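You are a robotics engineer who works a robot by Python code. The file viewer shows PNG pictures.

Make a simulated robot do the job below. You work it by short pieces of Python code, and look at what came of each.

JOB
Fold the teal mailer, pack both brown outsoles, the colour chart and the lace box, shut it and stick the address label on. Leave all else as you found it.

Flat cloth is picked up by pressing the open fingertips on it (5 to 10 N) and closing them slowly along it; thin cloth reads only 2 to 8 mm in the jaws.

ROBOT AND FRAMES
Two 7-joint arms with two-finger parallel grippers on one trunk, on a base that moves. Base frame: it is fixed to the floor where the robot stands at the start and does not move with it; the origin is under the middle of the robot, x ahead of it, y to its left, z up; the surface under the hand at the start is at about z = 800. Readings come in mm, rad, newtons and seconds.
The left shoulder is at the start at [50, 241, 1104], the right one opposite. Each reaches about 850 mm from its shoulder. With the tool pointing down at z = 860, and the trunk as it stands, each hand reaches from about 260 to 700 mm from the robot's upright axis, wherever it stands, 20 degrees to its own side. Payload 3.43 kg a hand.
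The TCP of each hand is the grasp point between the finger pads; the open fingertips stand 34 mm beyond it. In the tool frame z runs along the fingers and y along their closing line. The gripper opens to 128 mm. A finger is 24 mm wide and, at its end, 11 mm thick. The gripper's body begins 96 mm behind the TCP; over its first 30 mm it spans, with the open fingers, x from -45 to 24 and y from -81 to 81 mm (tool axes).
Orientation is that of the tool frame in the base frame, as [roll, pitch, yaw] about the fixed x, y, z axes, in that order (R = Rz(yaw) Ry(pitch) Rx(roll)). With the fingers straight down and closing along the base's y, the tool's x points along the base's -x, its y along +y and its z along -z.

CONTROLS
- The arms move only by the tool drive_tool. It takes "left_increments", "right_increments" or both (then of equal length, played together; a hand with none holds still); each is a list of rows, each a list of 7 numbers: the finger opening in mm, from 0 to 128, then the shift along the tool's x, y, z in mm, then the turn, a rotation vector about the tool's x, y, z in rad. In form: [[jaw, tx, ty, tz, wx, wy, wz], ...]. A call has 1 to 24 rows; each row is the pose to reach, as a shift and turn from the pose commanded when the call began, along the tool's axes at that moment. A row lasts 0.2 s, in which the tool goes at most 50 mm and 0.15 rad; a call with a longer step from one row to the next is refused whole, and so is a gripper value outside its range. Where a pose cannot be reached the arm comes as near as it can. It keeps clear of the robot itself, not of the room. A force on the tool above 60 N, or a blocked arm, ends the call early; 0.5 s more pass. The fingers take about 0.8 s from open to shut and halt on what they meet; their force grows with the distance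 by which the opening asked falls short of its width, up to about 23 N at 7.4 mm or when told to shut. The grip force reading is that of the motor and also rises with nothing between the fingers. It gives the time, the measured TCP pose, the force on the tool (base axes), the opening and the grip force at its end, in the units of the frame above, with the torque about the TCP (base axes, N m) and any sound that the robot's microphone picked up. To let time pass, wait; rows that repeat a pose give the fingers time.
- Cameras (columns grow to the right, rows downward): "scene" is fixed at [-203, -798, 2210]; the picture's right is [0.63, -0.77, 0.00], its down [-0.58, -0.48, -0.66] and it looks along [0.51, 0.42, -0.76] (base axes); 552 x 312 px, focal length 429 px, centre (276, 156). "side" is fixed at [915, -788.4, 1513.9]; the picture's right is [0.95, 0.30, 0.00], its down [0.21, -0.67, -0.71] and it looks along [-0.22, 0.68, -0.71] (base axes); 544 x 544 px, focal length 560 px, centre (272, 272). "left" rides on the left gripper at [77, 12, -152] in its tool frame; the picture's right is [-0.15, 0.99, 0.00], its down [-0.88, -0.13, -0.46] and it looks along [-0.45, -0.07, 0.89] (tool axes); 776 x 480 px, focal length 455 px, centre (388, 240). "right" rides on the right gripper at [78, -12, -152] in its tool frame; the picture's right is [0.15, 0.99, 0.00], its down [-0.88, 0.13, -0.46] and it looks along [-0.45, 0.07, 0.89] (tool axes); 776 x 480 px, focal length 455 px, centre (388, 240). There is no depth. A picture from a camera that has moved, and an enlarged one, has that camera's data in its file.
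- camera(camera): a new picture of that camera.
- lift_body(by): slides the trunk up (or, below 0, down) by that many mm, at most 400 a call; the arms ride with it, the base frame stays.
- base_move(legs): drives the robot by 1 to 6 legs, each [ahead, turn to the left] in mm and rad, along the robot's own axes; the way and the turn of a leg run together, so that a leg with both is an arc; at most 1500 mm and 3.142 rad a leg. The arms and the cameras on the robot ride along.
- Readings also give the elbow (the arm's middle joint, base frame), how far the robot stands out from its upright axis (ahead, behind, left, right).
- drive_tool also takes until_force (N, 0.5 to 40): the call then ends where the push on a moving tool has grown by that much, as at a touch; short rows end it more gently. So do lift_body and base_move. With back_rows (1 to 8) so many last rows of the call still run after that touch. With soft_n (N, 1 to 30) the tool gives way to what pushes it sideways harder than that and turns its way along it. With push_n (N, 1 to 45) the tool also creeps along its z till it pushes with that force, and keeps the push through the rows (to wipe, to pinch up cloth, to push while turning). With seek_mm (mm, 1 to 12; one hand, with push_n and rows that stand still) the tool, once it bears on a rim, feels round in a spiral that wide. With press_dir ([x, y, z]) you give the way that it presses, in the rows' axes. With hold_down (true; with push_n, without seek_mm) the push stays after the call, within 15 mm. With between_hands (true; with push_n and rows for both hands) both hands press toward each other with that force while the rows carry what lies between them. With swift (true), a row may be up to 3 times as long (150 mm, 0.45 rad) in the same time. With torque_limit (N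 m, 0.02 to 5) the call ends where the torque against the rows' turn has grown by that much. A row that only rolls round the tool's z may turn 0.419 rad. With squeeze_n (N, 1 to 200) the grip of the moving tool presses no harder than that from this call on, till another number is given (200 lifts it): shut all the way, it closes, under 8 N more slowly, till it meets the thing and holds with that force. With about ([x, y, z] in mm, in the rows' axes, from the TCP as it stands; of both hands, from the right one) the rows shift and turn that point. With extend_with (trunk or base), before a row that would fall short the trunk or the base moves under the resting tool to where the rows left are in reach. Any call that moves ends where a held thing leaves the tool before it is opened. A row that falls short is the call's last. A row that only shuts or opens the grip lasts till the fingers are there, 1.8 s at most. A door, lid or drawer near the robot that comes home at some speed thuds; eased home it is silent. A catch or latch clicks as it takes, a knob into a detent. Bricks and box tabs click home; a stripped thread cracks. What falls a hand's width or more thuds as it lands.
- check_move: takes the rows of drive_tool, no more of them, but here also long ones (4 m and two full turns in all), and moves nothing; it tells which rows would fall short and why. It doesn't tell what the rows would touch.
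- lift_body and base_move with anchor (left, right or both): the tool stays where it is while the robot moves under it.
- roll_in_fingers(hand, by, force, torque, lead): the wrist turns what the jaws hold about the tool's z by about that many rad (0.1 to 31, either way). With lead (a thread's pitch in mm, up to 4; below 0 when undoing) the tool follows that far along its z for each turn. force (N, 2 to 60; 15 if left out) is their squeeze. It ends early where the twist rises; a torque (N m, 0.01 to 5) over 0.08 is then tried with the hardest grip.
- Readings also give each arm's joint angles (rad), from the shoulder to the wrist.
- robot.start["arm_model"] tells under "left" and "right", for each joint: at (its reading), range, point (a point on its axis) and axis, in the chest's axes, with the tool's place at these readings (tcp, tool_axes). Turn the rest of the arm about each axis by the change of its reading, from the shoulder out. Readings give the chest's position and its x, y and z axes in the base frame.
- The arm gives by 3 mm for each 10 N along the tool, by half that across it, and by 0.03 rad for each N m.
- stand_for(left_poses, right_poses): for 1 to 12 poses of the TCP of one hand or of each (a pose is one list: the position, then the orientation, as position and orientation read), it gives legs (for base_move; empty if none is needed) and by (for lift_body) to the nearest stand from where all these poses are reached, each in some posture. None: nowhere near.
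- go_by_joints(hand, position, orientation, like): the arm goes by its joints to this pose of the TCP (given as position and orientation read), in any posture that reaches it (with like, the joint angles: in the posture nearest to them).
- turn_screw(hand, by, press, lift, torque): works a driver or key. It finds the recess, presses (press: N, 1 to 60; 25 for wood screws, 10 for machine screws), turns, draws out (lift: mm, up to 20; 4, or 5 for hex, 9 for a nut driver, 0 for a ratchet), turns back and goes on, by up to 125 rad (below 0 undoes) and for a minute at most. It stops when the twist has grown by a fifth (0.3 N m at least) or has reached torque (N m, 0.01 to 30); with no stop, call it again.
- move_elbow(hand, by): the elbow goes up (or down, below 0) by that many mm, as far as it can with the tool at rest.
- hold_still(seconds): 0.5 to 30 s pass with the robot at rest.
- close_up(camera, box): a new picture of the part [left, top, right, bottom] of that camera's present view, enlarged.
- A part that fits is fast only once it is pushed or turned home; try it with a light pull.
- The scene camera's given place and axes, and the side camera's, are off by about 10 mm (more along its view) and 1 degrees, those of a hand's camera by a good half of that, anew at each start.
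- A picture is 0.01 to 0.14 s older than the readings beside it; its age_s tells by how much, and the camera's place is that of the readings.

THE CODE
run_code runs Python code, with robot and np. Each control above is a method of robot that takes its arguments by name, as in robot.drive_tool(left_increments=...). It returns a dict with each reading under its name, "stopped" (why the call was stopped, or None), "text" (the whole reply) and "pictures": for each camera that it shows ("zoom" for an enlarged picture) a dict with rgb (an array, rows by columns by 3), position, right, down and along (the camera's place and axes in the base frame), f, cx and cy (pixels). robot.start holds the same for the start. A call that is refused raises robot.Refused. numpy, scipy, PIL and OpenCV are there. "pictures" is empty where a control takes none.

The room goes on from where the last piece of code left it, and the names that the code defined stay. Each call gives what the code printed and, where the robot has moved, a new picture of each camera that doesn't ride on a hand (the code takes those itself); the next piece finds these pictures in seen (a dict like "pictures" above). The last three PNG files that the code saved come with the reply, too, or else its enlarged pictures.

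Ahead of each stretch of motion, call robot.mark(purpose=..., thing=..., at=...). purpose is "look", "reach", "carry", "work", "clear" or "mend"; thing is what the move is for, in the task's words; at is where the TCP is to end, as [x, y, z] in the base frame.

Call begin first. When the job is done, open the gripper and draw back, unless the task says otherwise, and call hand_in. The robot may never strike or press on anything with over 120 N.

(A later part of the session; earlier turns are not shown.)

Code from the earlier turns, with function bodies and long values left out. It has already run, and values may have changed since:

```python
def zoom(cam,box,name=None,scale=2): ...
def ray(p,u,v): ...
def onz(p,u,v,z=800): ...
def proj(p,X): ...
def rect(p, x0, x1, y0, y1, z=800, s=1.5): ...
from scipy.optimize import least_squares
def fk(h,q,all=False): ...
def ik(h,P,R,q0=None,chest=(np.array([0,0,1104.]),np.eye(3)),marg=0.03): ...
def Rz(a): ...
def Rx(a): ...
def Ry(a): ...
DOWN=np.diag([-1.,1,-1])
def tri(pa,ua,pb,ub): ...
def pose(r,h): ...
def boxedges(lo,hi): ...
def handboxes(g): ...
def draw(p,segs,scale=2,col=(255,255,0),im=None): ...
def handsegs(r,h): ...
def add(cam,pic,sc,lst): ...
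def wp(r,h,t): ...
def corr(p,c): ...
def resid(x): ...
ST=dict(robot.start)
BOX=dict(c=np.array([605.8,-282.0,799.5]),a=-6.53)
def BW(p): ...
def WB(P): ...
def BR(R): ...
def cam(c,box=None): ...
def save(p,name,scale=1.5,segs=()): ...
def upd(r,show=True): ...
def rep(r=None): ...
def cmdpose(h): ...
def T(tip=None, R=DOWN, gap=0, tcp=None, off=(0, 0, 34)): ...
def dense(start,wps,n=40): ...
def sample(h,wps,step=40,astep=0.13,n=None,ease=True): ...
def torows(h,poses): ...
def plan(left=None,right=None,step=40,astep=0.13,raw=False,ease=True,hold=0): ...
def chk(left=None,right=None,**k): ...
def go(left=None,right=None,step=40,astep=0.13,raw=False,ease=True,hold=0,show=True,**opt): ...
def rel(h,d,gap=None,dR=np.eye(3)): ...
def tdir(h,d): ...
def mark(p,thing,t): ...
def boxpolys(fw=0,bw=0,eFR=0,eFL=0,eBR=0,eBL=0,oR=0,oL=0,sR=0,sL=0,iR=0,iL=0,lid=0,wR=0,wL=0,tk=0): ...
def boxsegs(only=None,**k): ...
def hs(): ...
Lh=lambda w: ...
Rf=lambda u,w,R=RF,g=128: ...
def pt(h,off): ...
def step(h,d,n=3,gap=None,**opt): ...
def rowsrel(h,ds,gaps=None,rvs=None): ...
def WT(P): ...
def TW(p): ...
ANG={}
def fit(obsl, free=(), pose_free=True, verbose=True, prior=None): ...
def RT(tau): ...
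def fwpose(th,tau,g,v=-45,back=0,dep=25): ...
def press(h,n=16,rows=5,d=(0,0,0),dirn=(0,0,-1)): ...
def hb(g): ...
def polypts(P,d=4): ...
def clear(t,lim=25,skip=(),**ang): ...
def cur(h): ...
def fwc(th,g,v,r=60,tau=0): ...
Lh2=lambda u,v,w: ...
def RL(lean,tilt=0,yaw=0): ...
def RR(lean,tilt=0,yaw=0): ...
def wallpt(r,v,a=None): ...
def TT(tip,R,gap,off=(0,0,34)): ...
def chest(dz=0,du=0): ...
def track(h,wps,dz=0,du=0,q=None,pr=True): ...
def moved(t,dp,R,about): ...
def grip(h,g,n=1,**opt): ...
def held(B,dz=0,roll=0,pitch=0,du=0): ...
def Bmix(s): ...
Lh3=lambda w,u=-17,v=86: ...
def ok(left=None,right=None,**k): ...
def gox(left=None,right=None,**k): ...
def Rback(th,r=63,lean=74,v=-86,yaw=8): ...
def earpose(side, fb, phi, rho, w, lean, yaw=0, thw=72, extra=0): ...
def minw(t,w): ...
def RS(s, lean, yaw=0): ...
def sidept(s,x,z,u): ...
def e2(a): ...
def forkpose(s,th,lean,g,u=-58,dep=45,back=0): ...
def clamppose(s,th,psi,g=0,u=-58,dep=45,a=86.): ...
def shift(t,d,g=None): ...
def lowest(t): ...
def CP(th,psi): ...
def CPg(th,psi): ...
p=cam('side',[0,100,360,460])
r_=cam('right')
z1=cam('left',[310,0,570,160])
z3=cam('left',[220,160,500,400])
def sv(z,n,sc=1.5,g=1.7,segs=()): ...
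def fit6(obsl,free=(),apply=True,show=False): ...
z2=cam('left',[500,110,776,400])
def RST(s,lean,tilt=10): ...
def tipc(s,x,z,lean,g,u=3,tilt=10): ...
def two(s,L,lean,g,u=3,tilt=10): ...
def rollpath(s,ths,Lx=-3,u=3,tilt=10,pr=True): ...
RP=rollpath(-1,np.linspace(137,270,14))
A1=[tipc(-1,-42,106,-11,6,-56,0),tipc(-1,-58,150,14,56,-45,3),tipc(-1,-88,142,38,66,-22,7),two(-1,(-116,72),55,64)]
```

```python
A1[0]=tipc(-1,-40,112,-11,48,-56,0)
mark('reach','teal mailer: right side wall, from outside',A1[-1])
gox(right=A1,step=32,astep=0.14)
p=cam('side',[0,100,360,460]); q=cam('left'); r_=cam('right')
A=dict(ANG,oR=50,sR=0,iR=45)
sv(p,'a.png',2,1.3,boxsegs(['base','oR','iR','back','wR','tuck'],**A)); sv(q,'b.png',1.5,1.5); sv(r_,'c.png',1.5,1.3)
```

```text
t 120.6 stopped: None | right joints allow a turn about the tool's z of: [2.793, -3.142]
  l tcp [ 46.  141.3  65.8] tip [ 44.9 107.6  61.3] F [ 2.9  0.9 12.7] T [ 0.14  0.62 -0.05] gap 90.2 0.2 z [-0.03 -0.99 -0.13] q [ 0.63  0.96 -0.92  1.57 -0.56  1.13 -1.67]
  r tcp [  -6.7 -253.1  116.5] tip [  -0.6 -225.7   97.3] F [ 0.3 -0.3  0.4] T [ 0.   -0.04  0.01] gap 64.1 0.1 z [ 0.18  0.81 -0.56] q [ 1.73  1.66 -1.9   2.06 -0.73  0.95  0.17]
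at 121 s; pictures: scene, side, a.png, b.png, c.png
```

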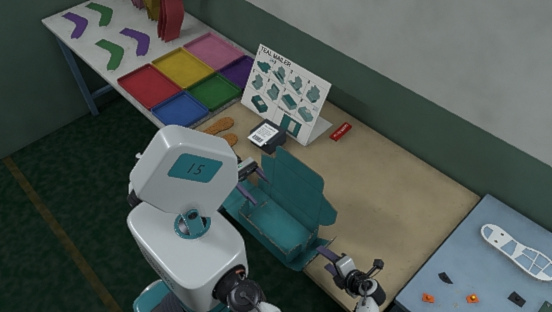

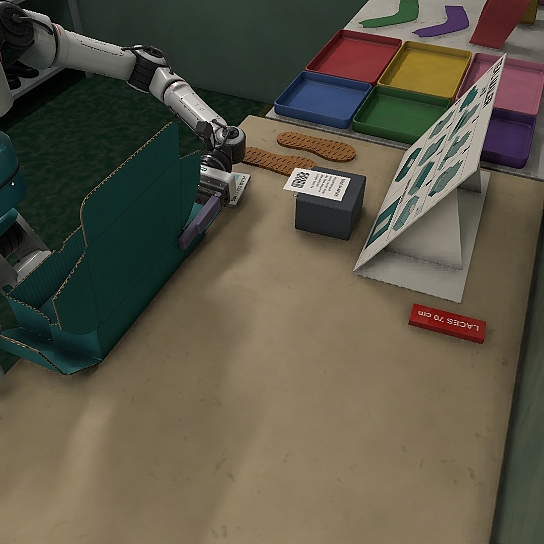

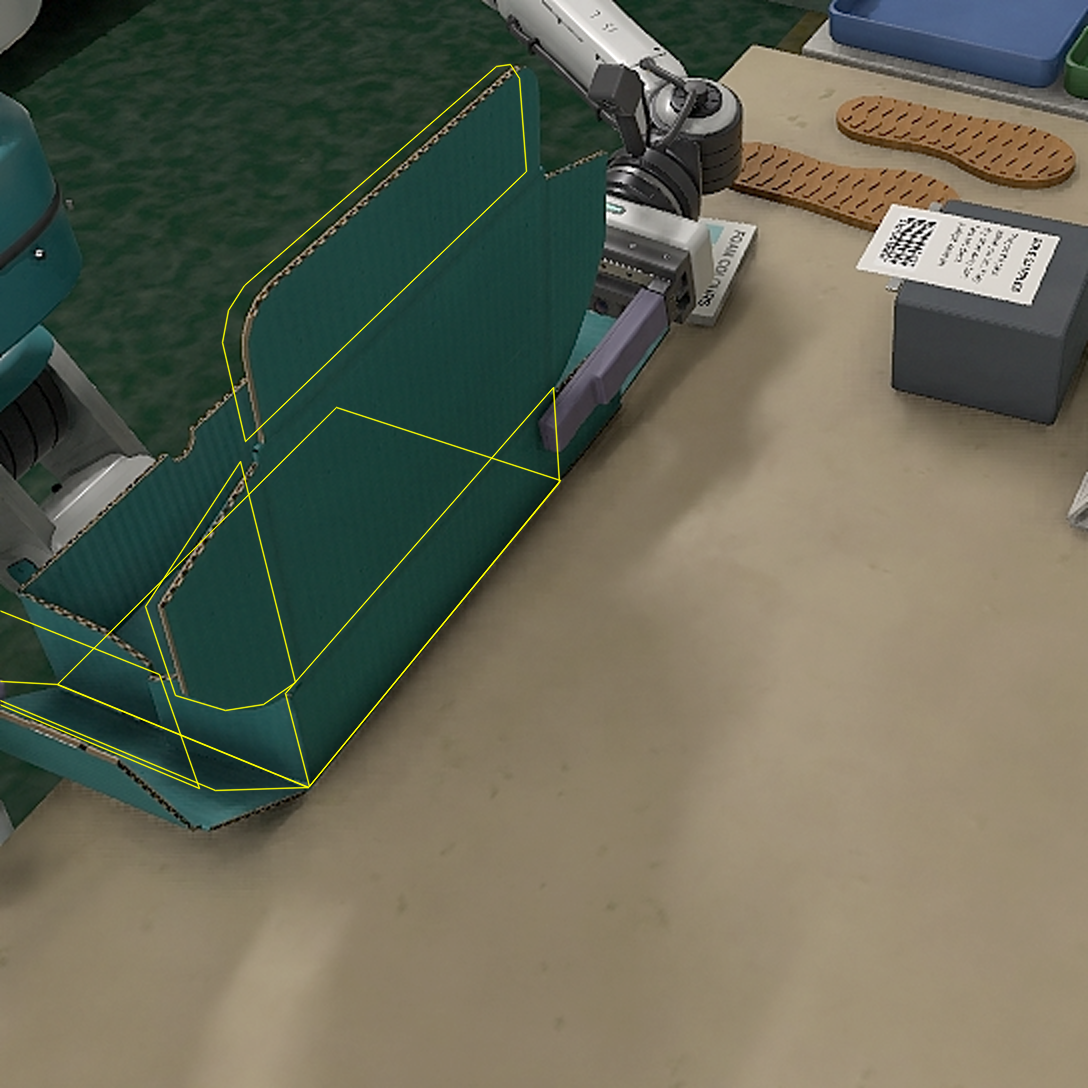

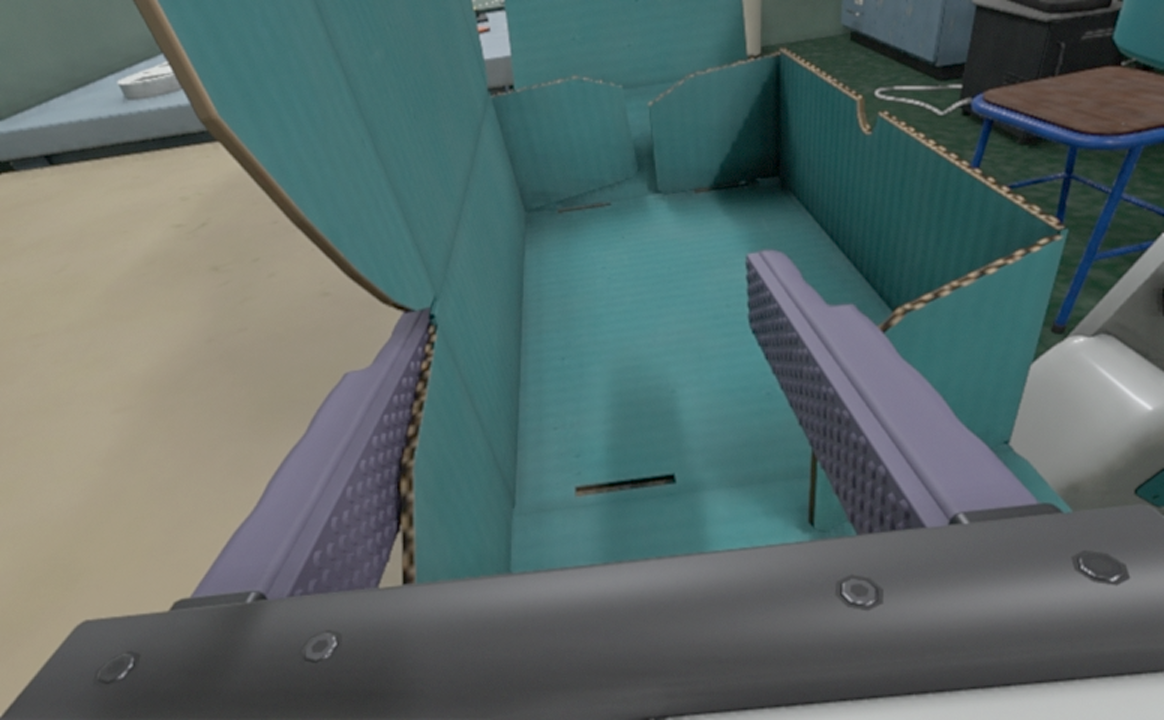

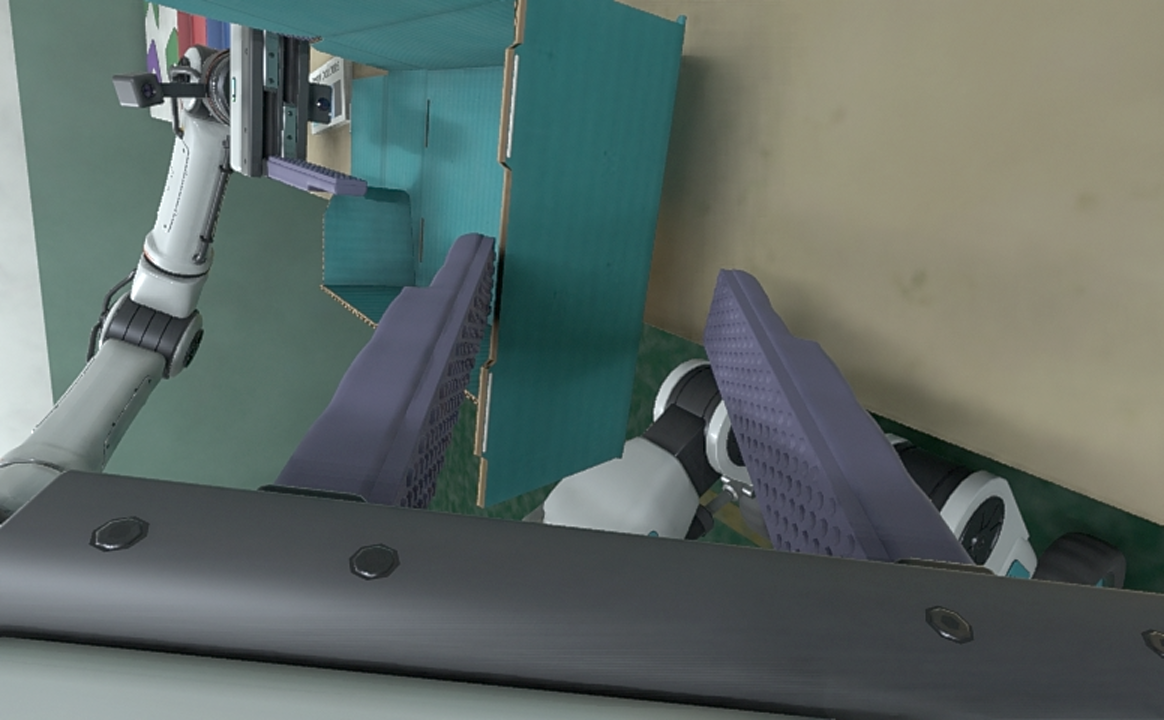

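```python
ANG.update(oR=30,sR=0,iR=45)
fit6([(p,2,[((256,447),'tuck',0),((160,606),'wR',4),((306,792),'base',1),((608,155),'wL',4),((207,829),'oR',2),((192,827),'iR',3),((120,762),'iR',2),((20,594),'front',1),((290,692),'back',1)]),
 (r_,1.5,[((482,505),'iR',1),((683,18),'oR',2),((620,458),'iR',0),((322,287),'front',2),((418,285),'base',3),((428,69),'base',2)]),
 (q,1.5,[((1062,231),'front',2),((781,50),'front',1),((1007,441),'base',3),((514,508),'base',2),((432,312),'back',2)])],free=['fw','bw','oR','iR','lid'],show=True)
pol=boxpolys(**ANG); print(pol['iR'].round(1))
g=ST['right_finger_gap']
for y in(-g/2-11,-g/2,g/2,g/2+11): print([pt('right',(x,y,34)).round(1) for x in(-12,12)])
print(clear(cur('right'),40))
sv(r_,'c.png',1.5,1.3,boxsegs(['oR','iR'],**ANG))
```

```text
box [ 442.3 -237.8] yaw -6.51 table [-167.5   25.3    0. ] dz,roll,pitch [-0.4 -0.4  0.1] {'fw': 92.8, 'bw': 85.9, 'oR': 36.9, 'iR': 39.7, 'lid': -2.0} res 2.5 1.04
side tuck 0 [ 2.  -0.9]
side wR 4 [-0.3  1.2]
side base 1 [ 2.2 -1.1]
side wL 4 [-2.1  0. ]
side oR 2 [ 0.7 -0.1]
side iR 3 [0.  1.5]
side iR 2 [-1.4 -0.9]
side front 1 [-0.5 -0.2]
side back 1 [-0.8  1.3]
right iR 1 [-0.4  0.6]
right oR 2 [-0.3 -0.1]
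right iR 0 [-0.   0.5]
right front 2 [ 0.5 -1.2]
right base 3 [0.8 2.5]
right base 2 [ 1.3 -1.9]
left front 2 [-0.2 -1.1]
left front 1 [ 0.6 -0.6]
left base 3 [2.4 0.8]
left base 2 [-2.3  1. ]
left back 2 [-0.7 -0.3]
[[ -79.  -194.8   53.1]
 [ -75.  -211.9  124.4]
 [  75.  -211.9  124.4]
 [  79.  -194.8   53.1]]
[array([ -14.5, -197.5,  131.5]), array([   9.1, -201.4,  133.7])]
[array([ -14.7, -203.7,  122.5]), array([   8.8, -207.7,  124.6])]
[array([ -16.2, -240.4,   69.9]), array([   7.4, -244.4,   72. ])]
[array([ -16.5, -246.7,   60.9]), array([   7.1, -250.6,   63. ])]
[(2.6, 'iR', 'f2'), (29.3, 'iR', 'r2')]
at 121 s; pictures: c.png
```

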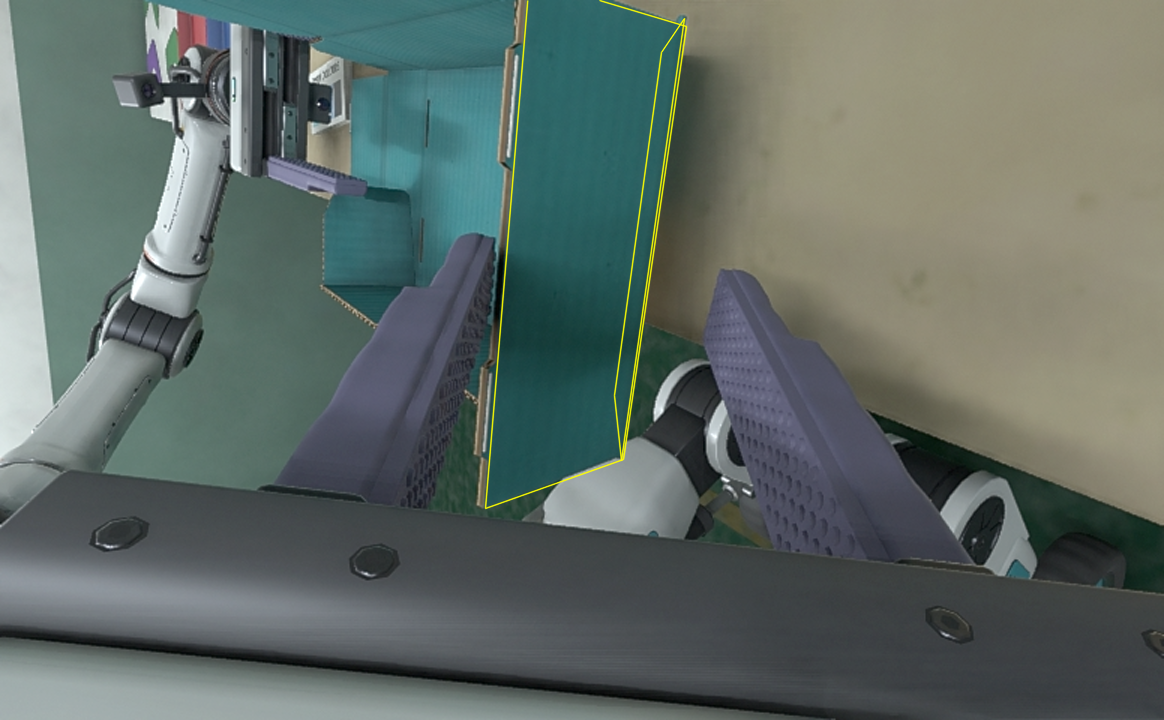

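```python
def raisept(s,th,psi,lam=55,g=63,d=48,u=3):
    Th=th+psi; U=np.array([0,1.5])+86*e2(th)+d*e2(Th)+e2(Th-90)*(3.5+max(0,11*np.sin(np.radians(180-lam-Th))))
    L=U-g*np.array([np.cos(np.radians(lam)),np.sin(np.radians(lam))]); return two(s,L,lam,g,u)
W=[two(-1,(-138,82),55,63),two(-1,(-146,62),55,63),two(-1,(-138,46),55,63)]+[raisept(-1,t,ps) for t,ps in((38,40),(47,41),(56,42),(65,43),(74,45),(82,46))]+[two(-1,(-6,69),55,63)]
for t in W[:4]: print(clear(t,20),lowest(t))
mark('work','teal mailer: right side wall up',W[-1])
gox(right=W,step=22)
p=cam('side',[0,130,300,430]); q=cam('left',[300,0,570,170]); r_=cam('right')
A=dict(ANG,oR=88,sR=0,iR=50)
sv(p,'a.png',2,1.3); sv(q,'b.png',1.5,1.5); sv(r_,'c.png',1.5,1.3)
```

```text
[(16.3, 'iR', 'f2')] {}
[(16.3, 'iR', 'f2')] {}
[(12.2, 'iR', 'f2')] {}
[(0.6, 'iR', 'f2')] {}
t 123.3 stopped: None | right joints allow a turn about the tool's z of: [2.618, -3.491]
  l tcp [ 46.1 142.1  65.6] tip [ 44.8 108.5  61.1] F [ 3.8  0.7 12.1] T [ 0.15  0.65 -0.05] gap 90.2 0.1 z [-0.04 -0.99 -0.13] q [ 0.64  0.96 -0.93  1.57 -0.56  1.13 -1.68]
  r tcp [  -3.4 -141.7  114.6] tip [   2.5 -114.3   95.4] F [ 0.4 -1.5  0.9] T [ 0.04 -0.01 -0.01] gap 64.2 0.4 z [ 0.17  0.81 -0.57] q [ 1.76  1.4  -1.98  2.23 -0.91  0.62  0.47]
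at 123 s; pictures: scene, side, a.png, b.png, c.png
```

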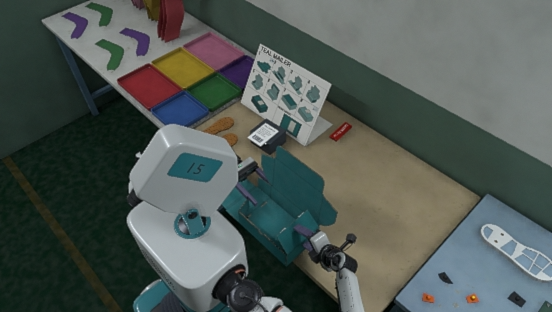

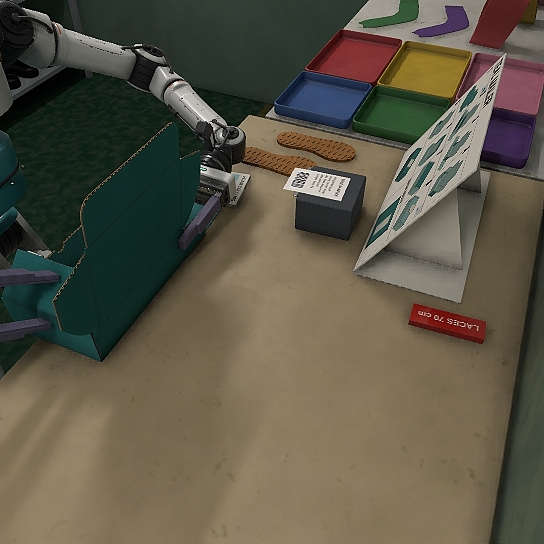

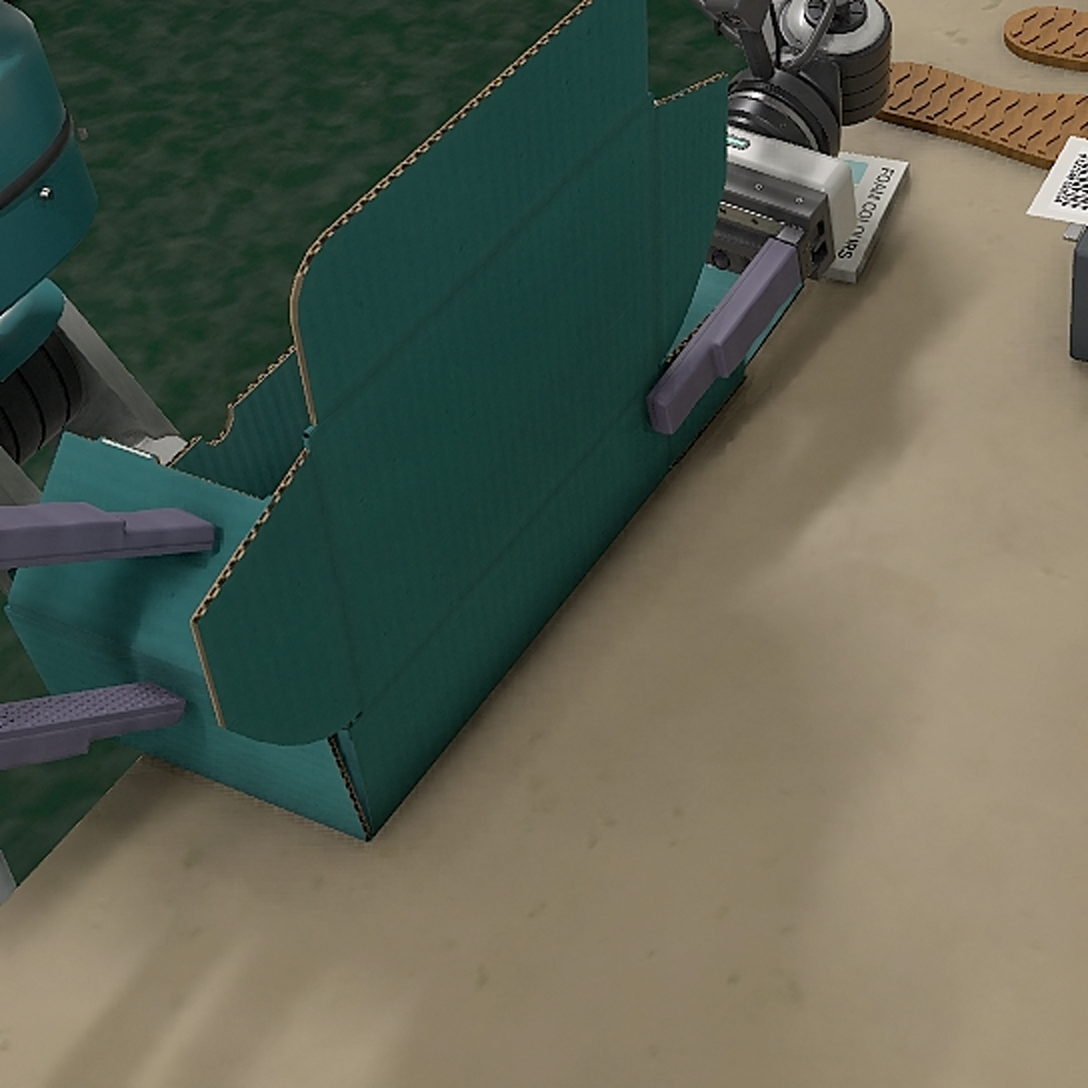

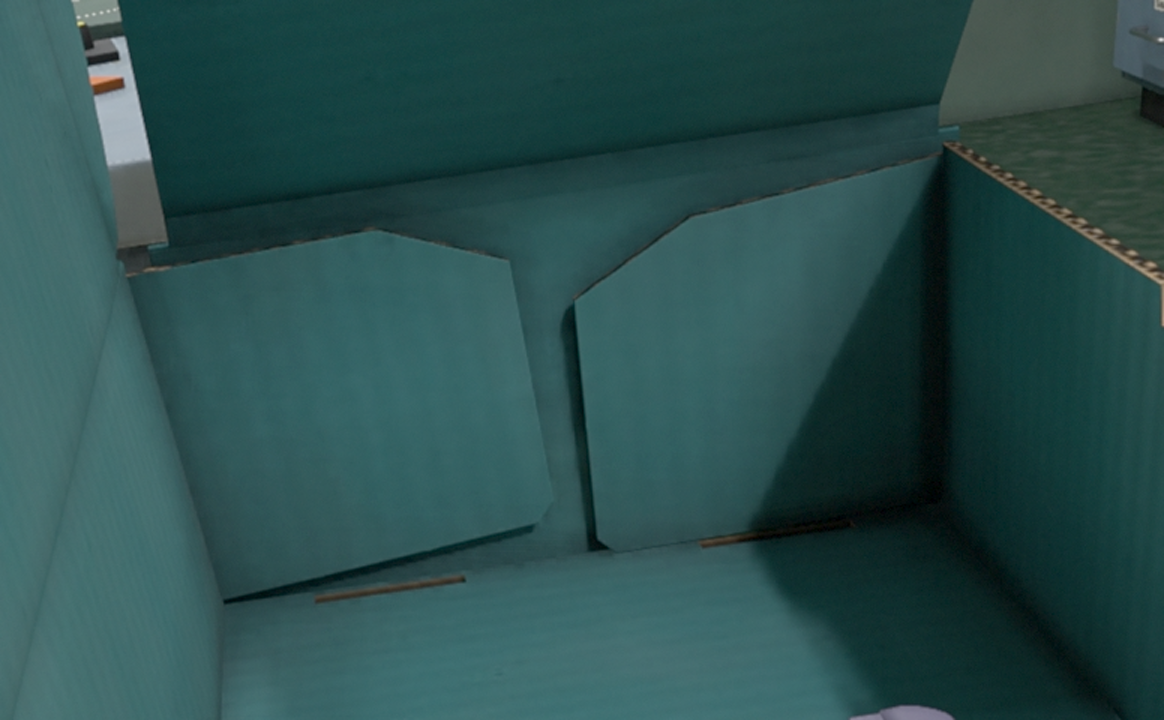

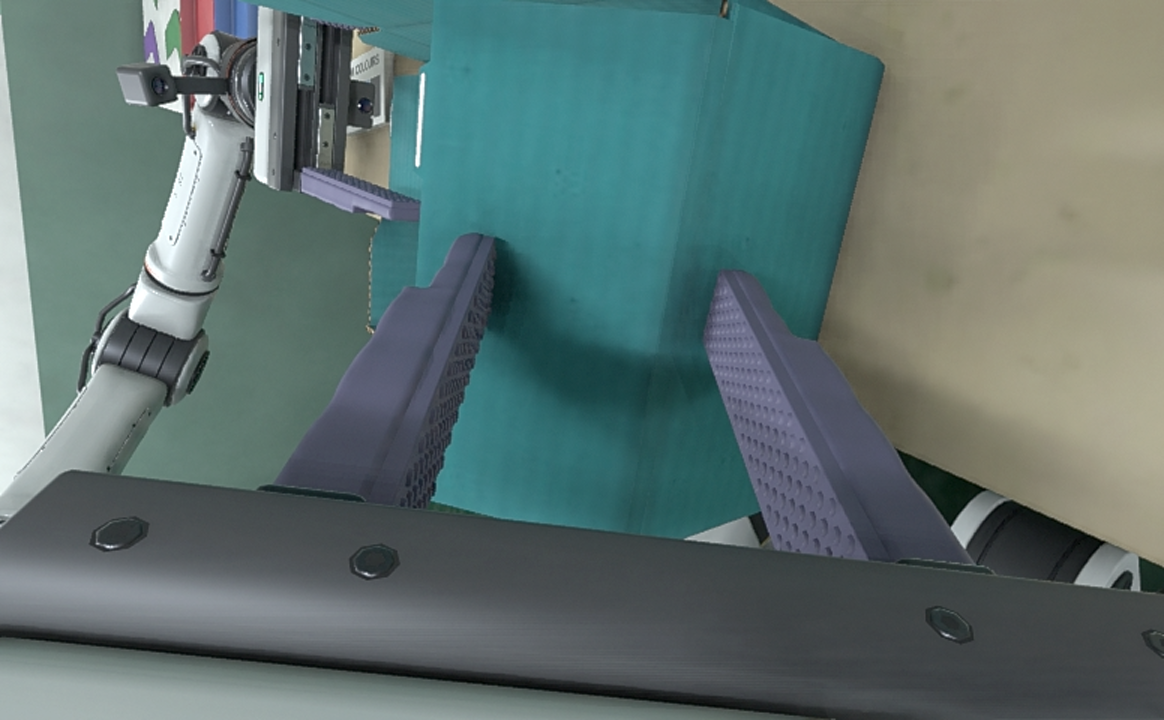

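```python
def rollrows(s,ths,gs,Lx=-3,u=3,tilt=10,lead=1,Hz=(87.5,86,82)):
    out=[]
    for th,g in zip(ths,gs):
        H=np.array([np.interp(th,[150,200,270],[0,3.5,6.5]),np.interp(th,[150,200,270],Hz)])
        d=np.interp(th,[137,200,270],[48,45,43]); U=H+d*e2(th)+3*e2(th-90)*np.interp(th,[220,270],[1,.5])
        lam=np.interp(th,[137,218],[55,0]); Lz=U[1]-g*np.sin(np.radians(lam))
        out.append(two(s,(Lx,Lz),lam,g,u,tilt))
    gl=list(gs[lead:])+[gs[-1]]*lead
    return [(t[0],t[1],g) for t,g in zip(out,gl)]
ths=np.linspace(137,270,14)[1:]; gs=[63,60,60,57,54,51,47.9,43.8,38.7,32.7,25.8,18.5,11]
W=rollrows(-1,ths,gs)
W[-1]=(W[-1][0],W[-1][1],0); W+= [W[-1]]
mark('work','teal mailer: roll right inner wall down',W[-1])
gox(right=W,raw=True)
ANG.update(oR=90,sR=80,iR=100,eFR=90,eBR=90)
p=cam('side',[0,130,300,430]); q=cam('left',[300,0,570,170]); r_=cam('right')
sv(p,'a.png',2,1.3); sv(q,'b.png',1.5,1.5); sv(r_,'c.png',1.5,1.3)
```

```text
t 126.6 stopped: None | right joints allow a turn about the tool's z of: [1.396, -4.538]
  l tcp [ 44.8 141.8  65.7] tip [ 43.4 108.1  61.3] F [ 1.1 -0.2 13.1] T [ 0.18  0.77 -0.07] gap 89.9 0.1 z [-0.04 -0.99 -0.13] q [ 0.64  0.96 -0.93  1.57 -0.56  1.12 -1.67]
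  r tcp [  -1.1 -119.7   76.6] tip [   5.  -119.3   43.2] F [-1.2  7.7  7.4] T [0.17 0.01 0.06] gap 11.9 22.7 z [ 0.18  0.01 -0.98] q [ 2.09  0.61 -2.1   2.22 -1.54  1.13  1.53]
at 128 s; pictures: scene, side, a.png, b.png, c.png
```

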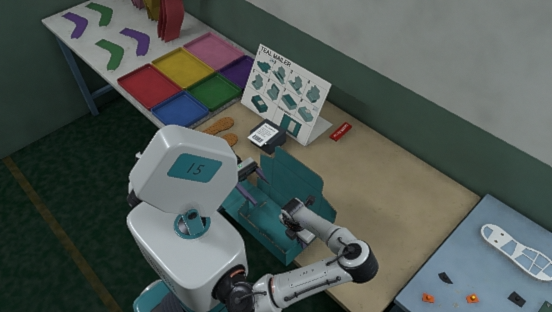

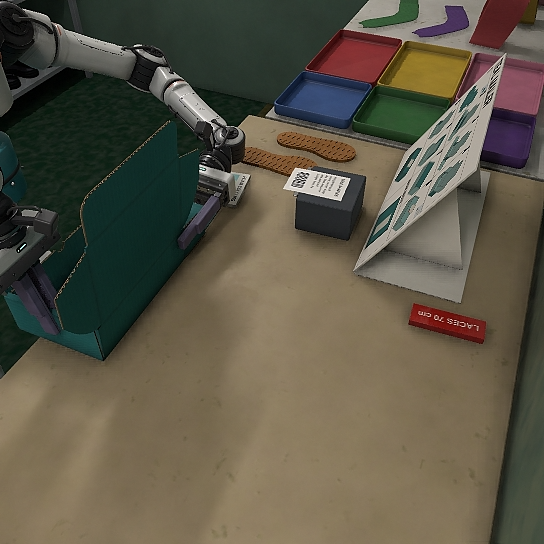

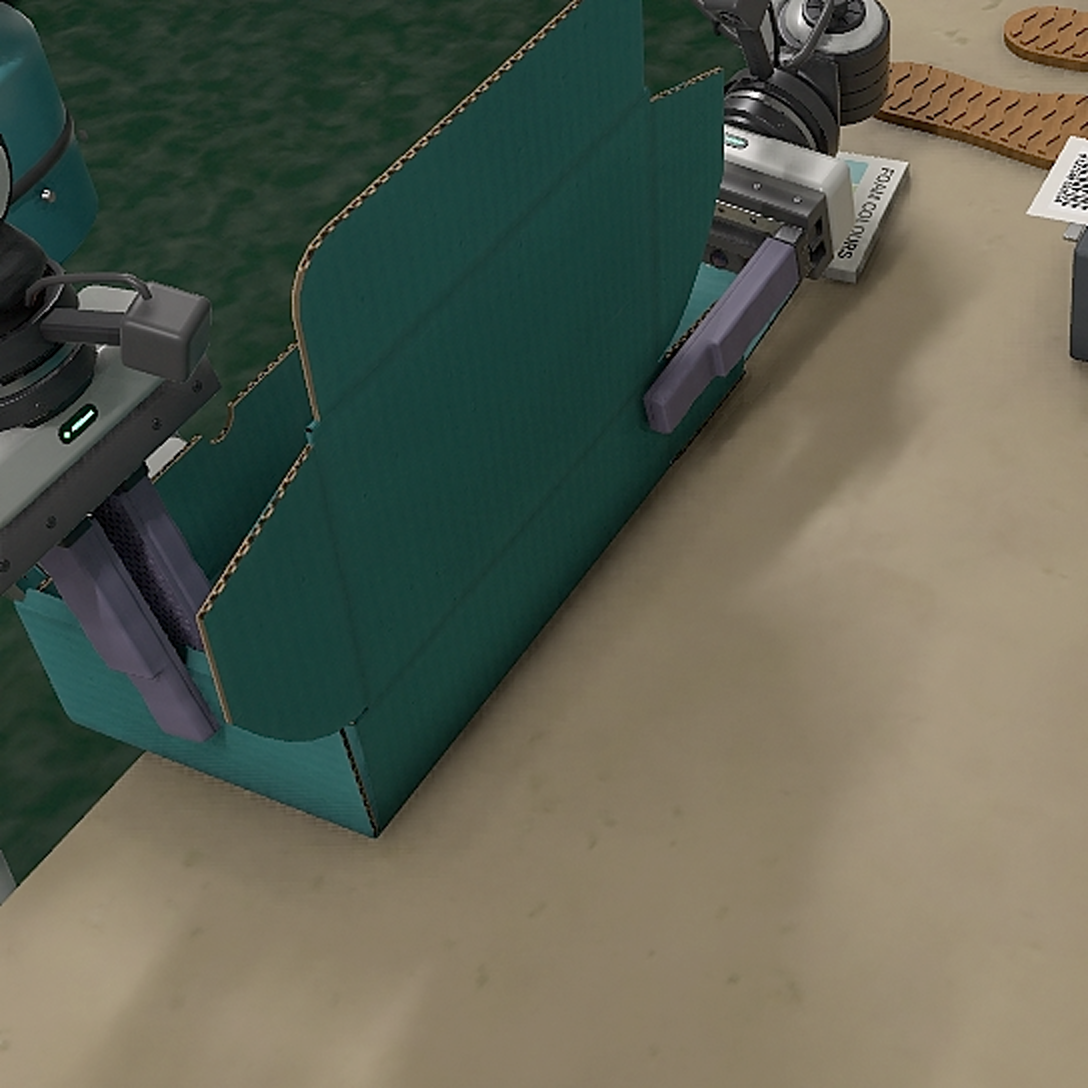

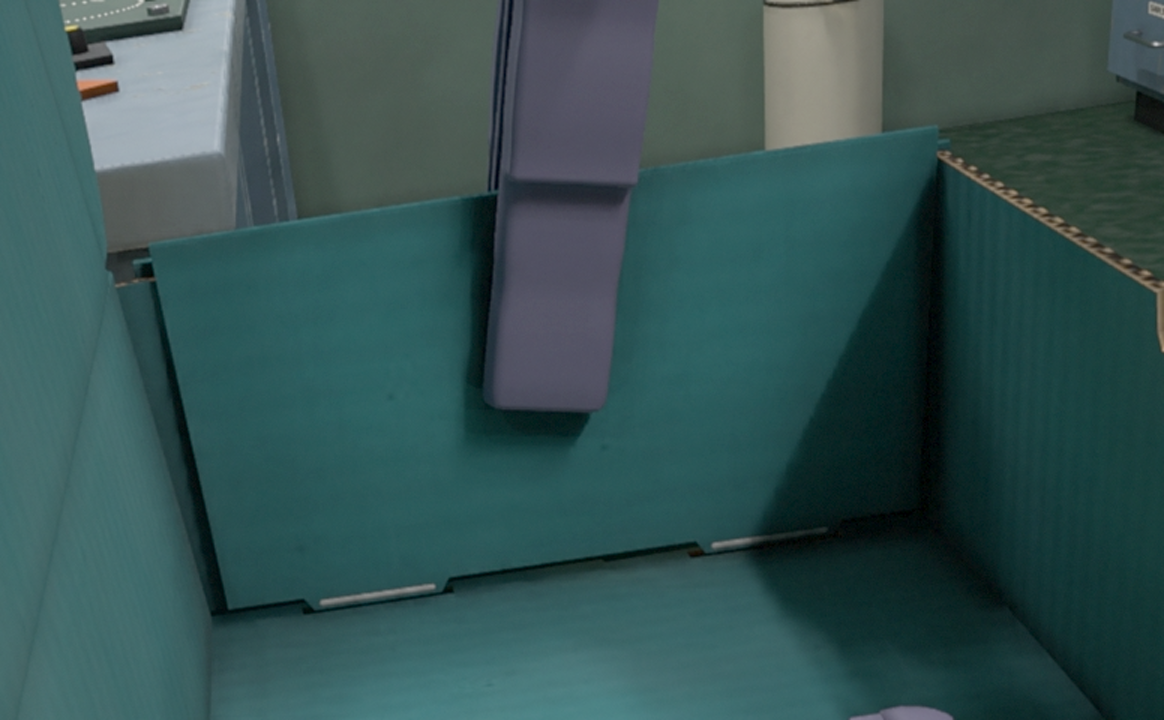

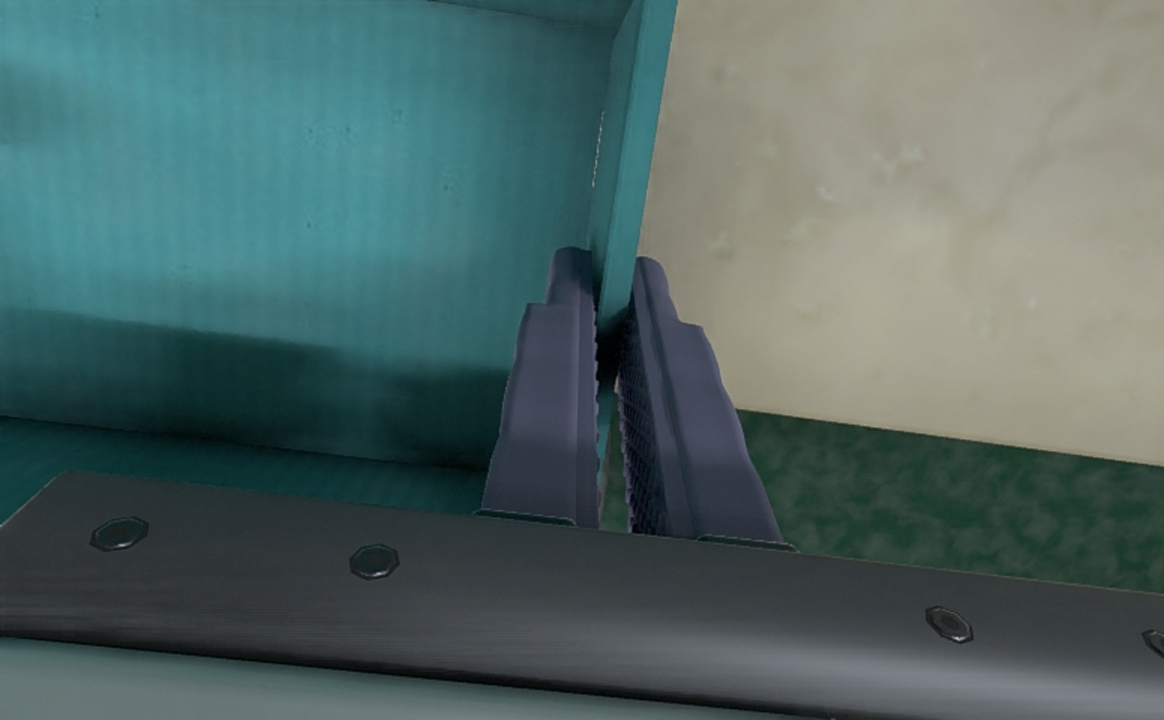

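```python
mark('work','teal mailer: press right tabs into slots',cur('right'))
rows=[[0]+tdir('right',(0,1.5,0))+[0,0,0]]*7
r=upd(robot.drive_tool(right_increments=rows,push_n=26,press_dir=tdir('right',(0,0,-1))))
print(r['text'])
q=cam('left',[335,20,535,150]); r_=cam('right',[330,0,530,200])
sv(q,'b.png',1.5,1.5); sv(r_,'c.png',1.5,1.3)
```

```text
t 129.8 stopped: None | right joints allow a turn about the tool's z of: [1.396, -4.538]
  l tcp [ 44.  142.   52.2] tip [ 42.6 108.3  47.6] F [3.2 1.4 4.2] T [ 0.02  0.22 -0.09] gap 89.0 0.0 z [-0.04 -0.99 -0.14] q [ 0.62  0.94 -0.93  1.54 -0.56  1.13 -1.71]
  r tcp [   0.1 -121.8   76. ] tip [   6.2 -121.9   42.6] F [-2.2 -3.  26.8] T [-0.07  0.24  0.33] gap 8.1 23.0 z [ 0.18 -0.   -0.98] q [ 2.08  0.6  -2.1   2.22 -1.55  1.14  1.53]
clock: 129.8
left_position: [502.1, -101.7, 852.2]
left_orientation: [3.067, -1.434, -1.651]
left_ft_force: [3.3, 1.0, 4.2]
left_mean force: [3.46, 1.07, 5.79]
left_still pressing with: 13
left_ft_torque: [0.05, 0.22, -0.09]
left_finger_gap: 89.0
left_finger_force: 0.0
left_joint angles: [0.62, 0.941, -0.929, 1.543, -0.565, 1.133, -1.71]
left_elbow: [284.6, 276.7, 952.0]
right_position: [428.5, -358.8, 876.0]
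right_orientation: [3.138, -0.182, -0.103]
right_ft_force: [-2.5, -2.7, 26.8]
right_mean force: [-2.91, -1.89, 25.42]
right_ft_torque: [-0.04, 0.25, 0.33]
right_finger_gap: 8.1
right_finger_force: 23.0
right_joint angles: [2.082, 0.604, -2.105, 2.215, -1.548, 1.141, 1.532]
right_elbow: [307.8, -619.1, 1224.8]
right joints allow a turn about the tool's z of: [1.396, -4.538]
trunk travel left (down, up): [-276.0, 125.0]
robot x, y, heading: [65.3, -188.4, -0.1]
stands out: [501.0, 280.0, 553.0, 472.0]
chest position: [61.9, -187.6, 1102.8]
chest axes: [[0.9948, -0.1014, 0.0018], [0.1014, 0.9948, -0.0003], [-0.0018, 0.0005, 1.0]]
at 130 s; pictures: scene, side, b.png, c.png
```

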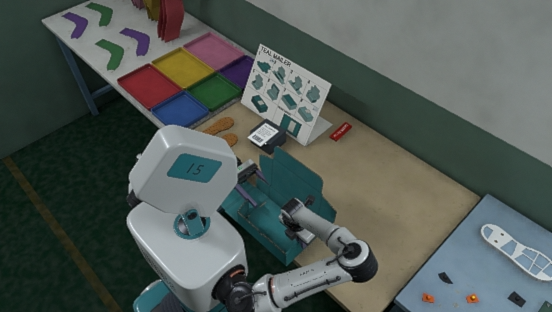

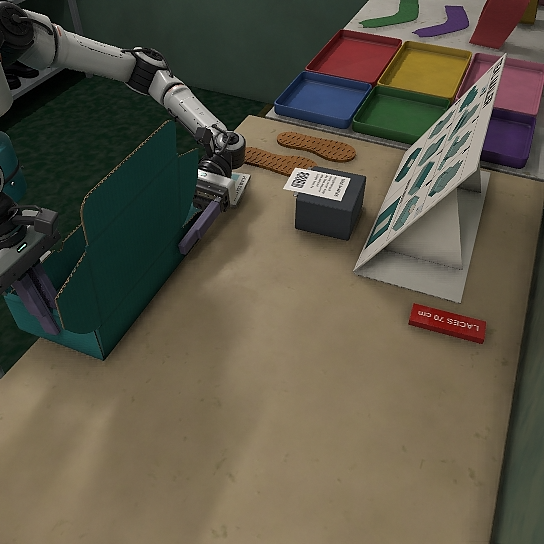

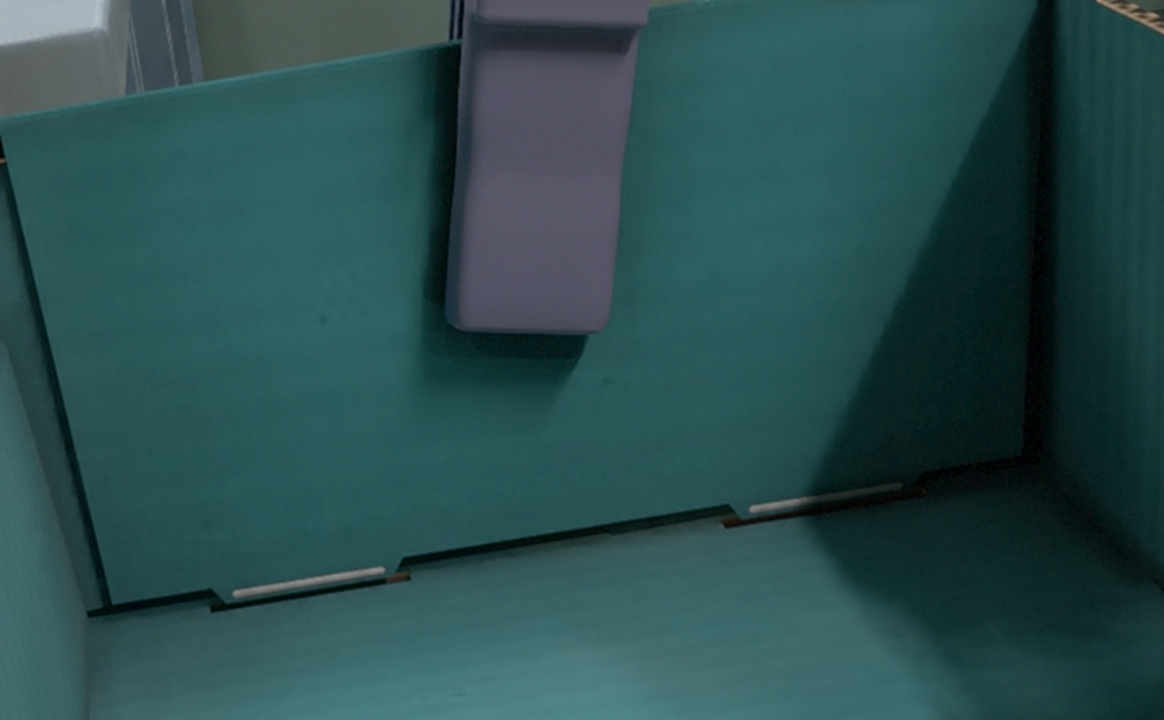

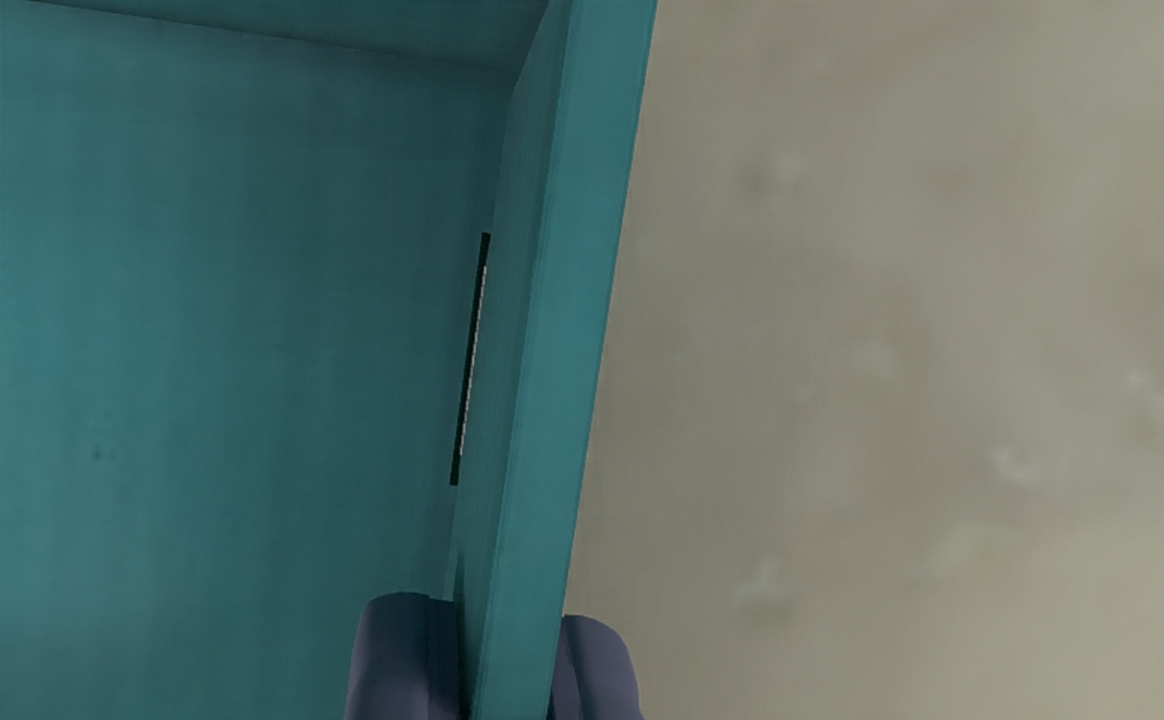

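```python
q=cam('left'); p=cam('side',[0,130,300,430]); r_=cam('right')
sv(q,'b.png',1.5,1.5); sv(p,'a.png',2,1.3); sv(r_,'c.png',1.5,1.3)
```

```text
at 130 s; pictures: b.png, a.png, c.png
```

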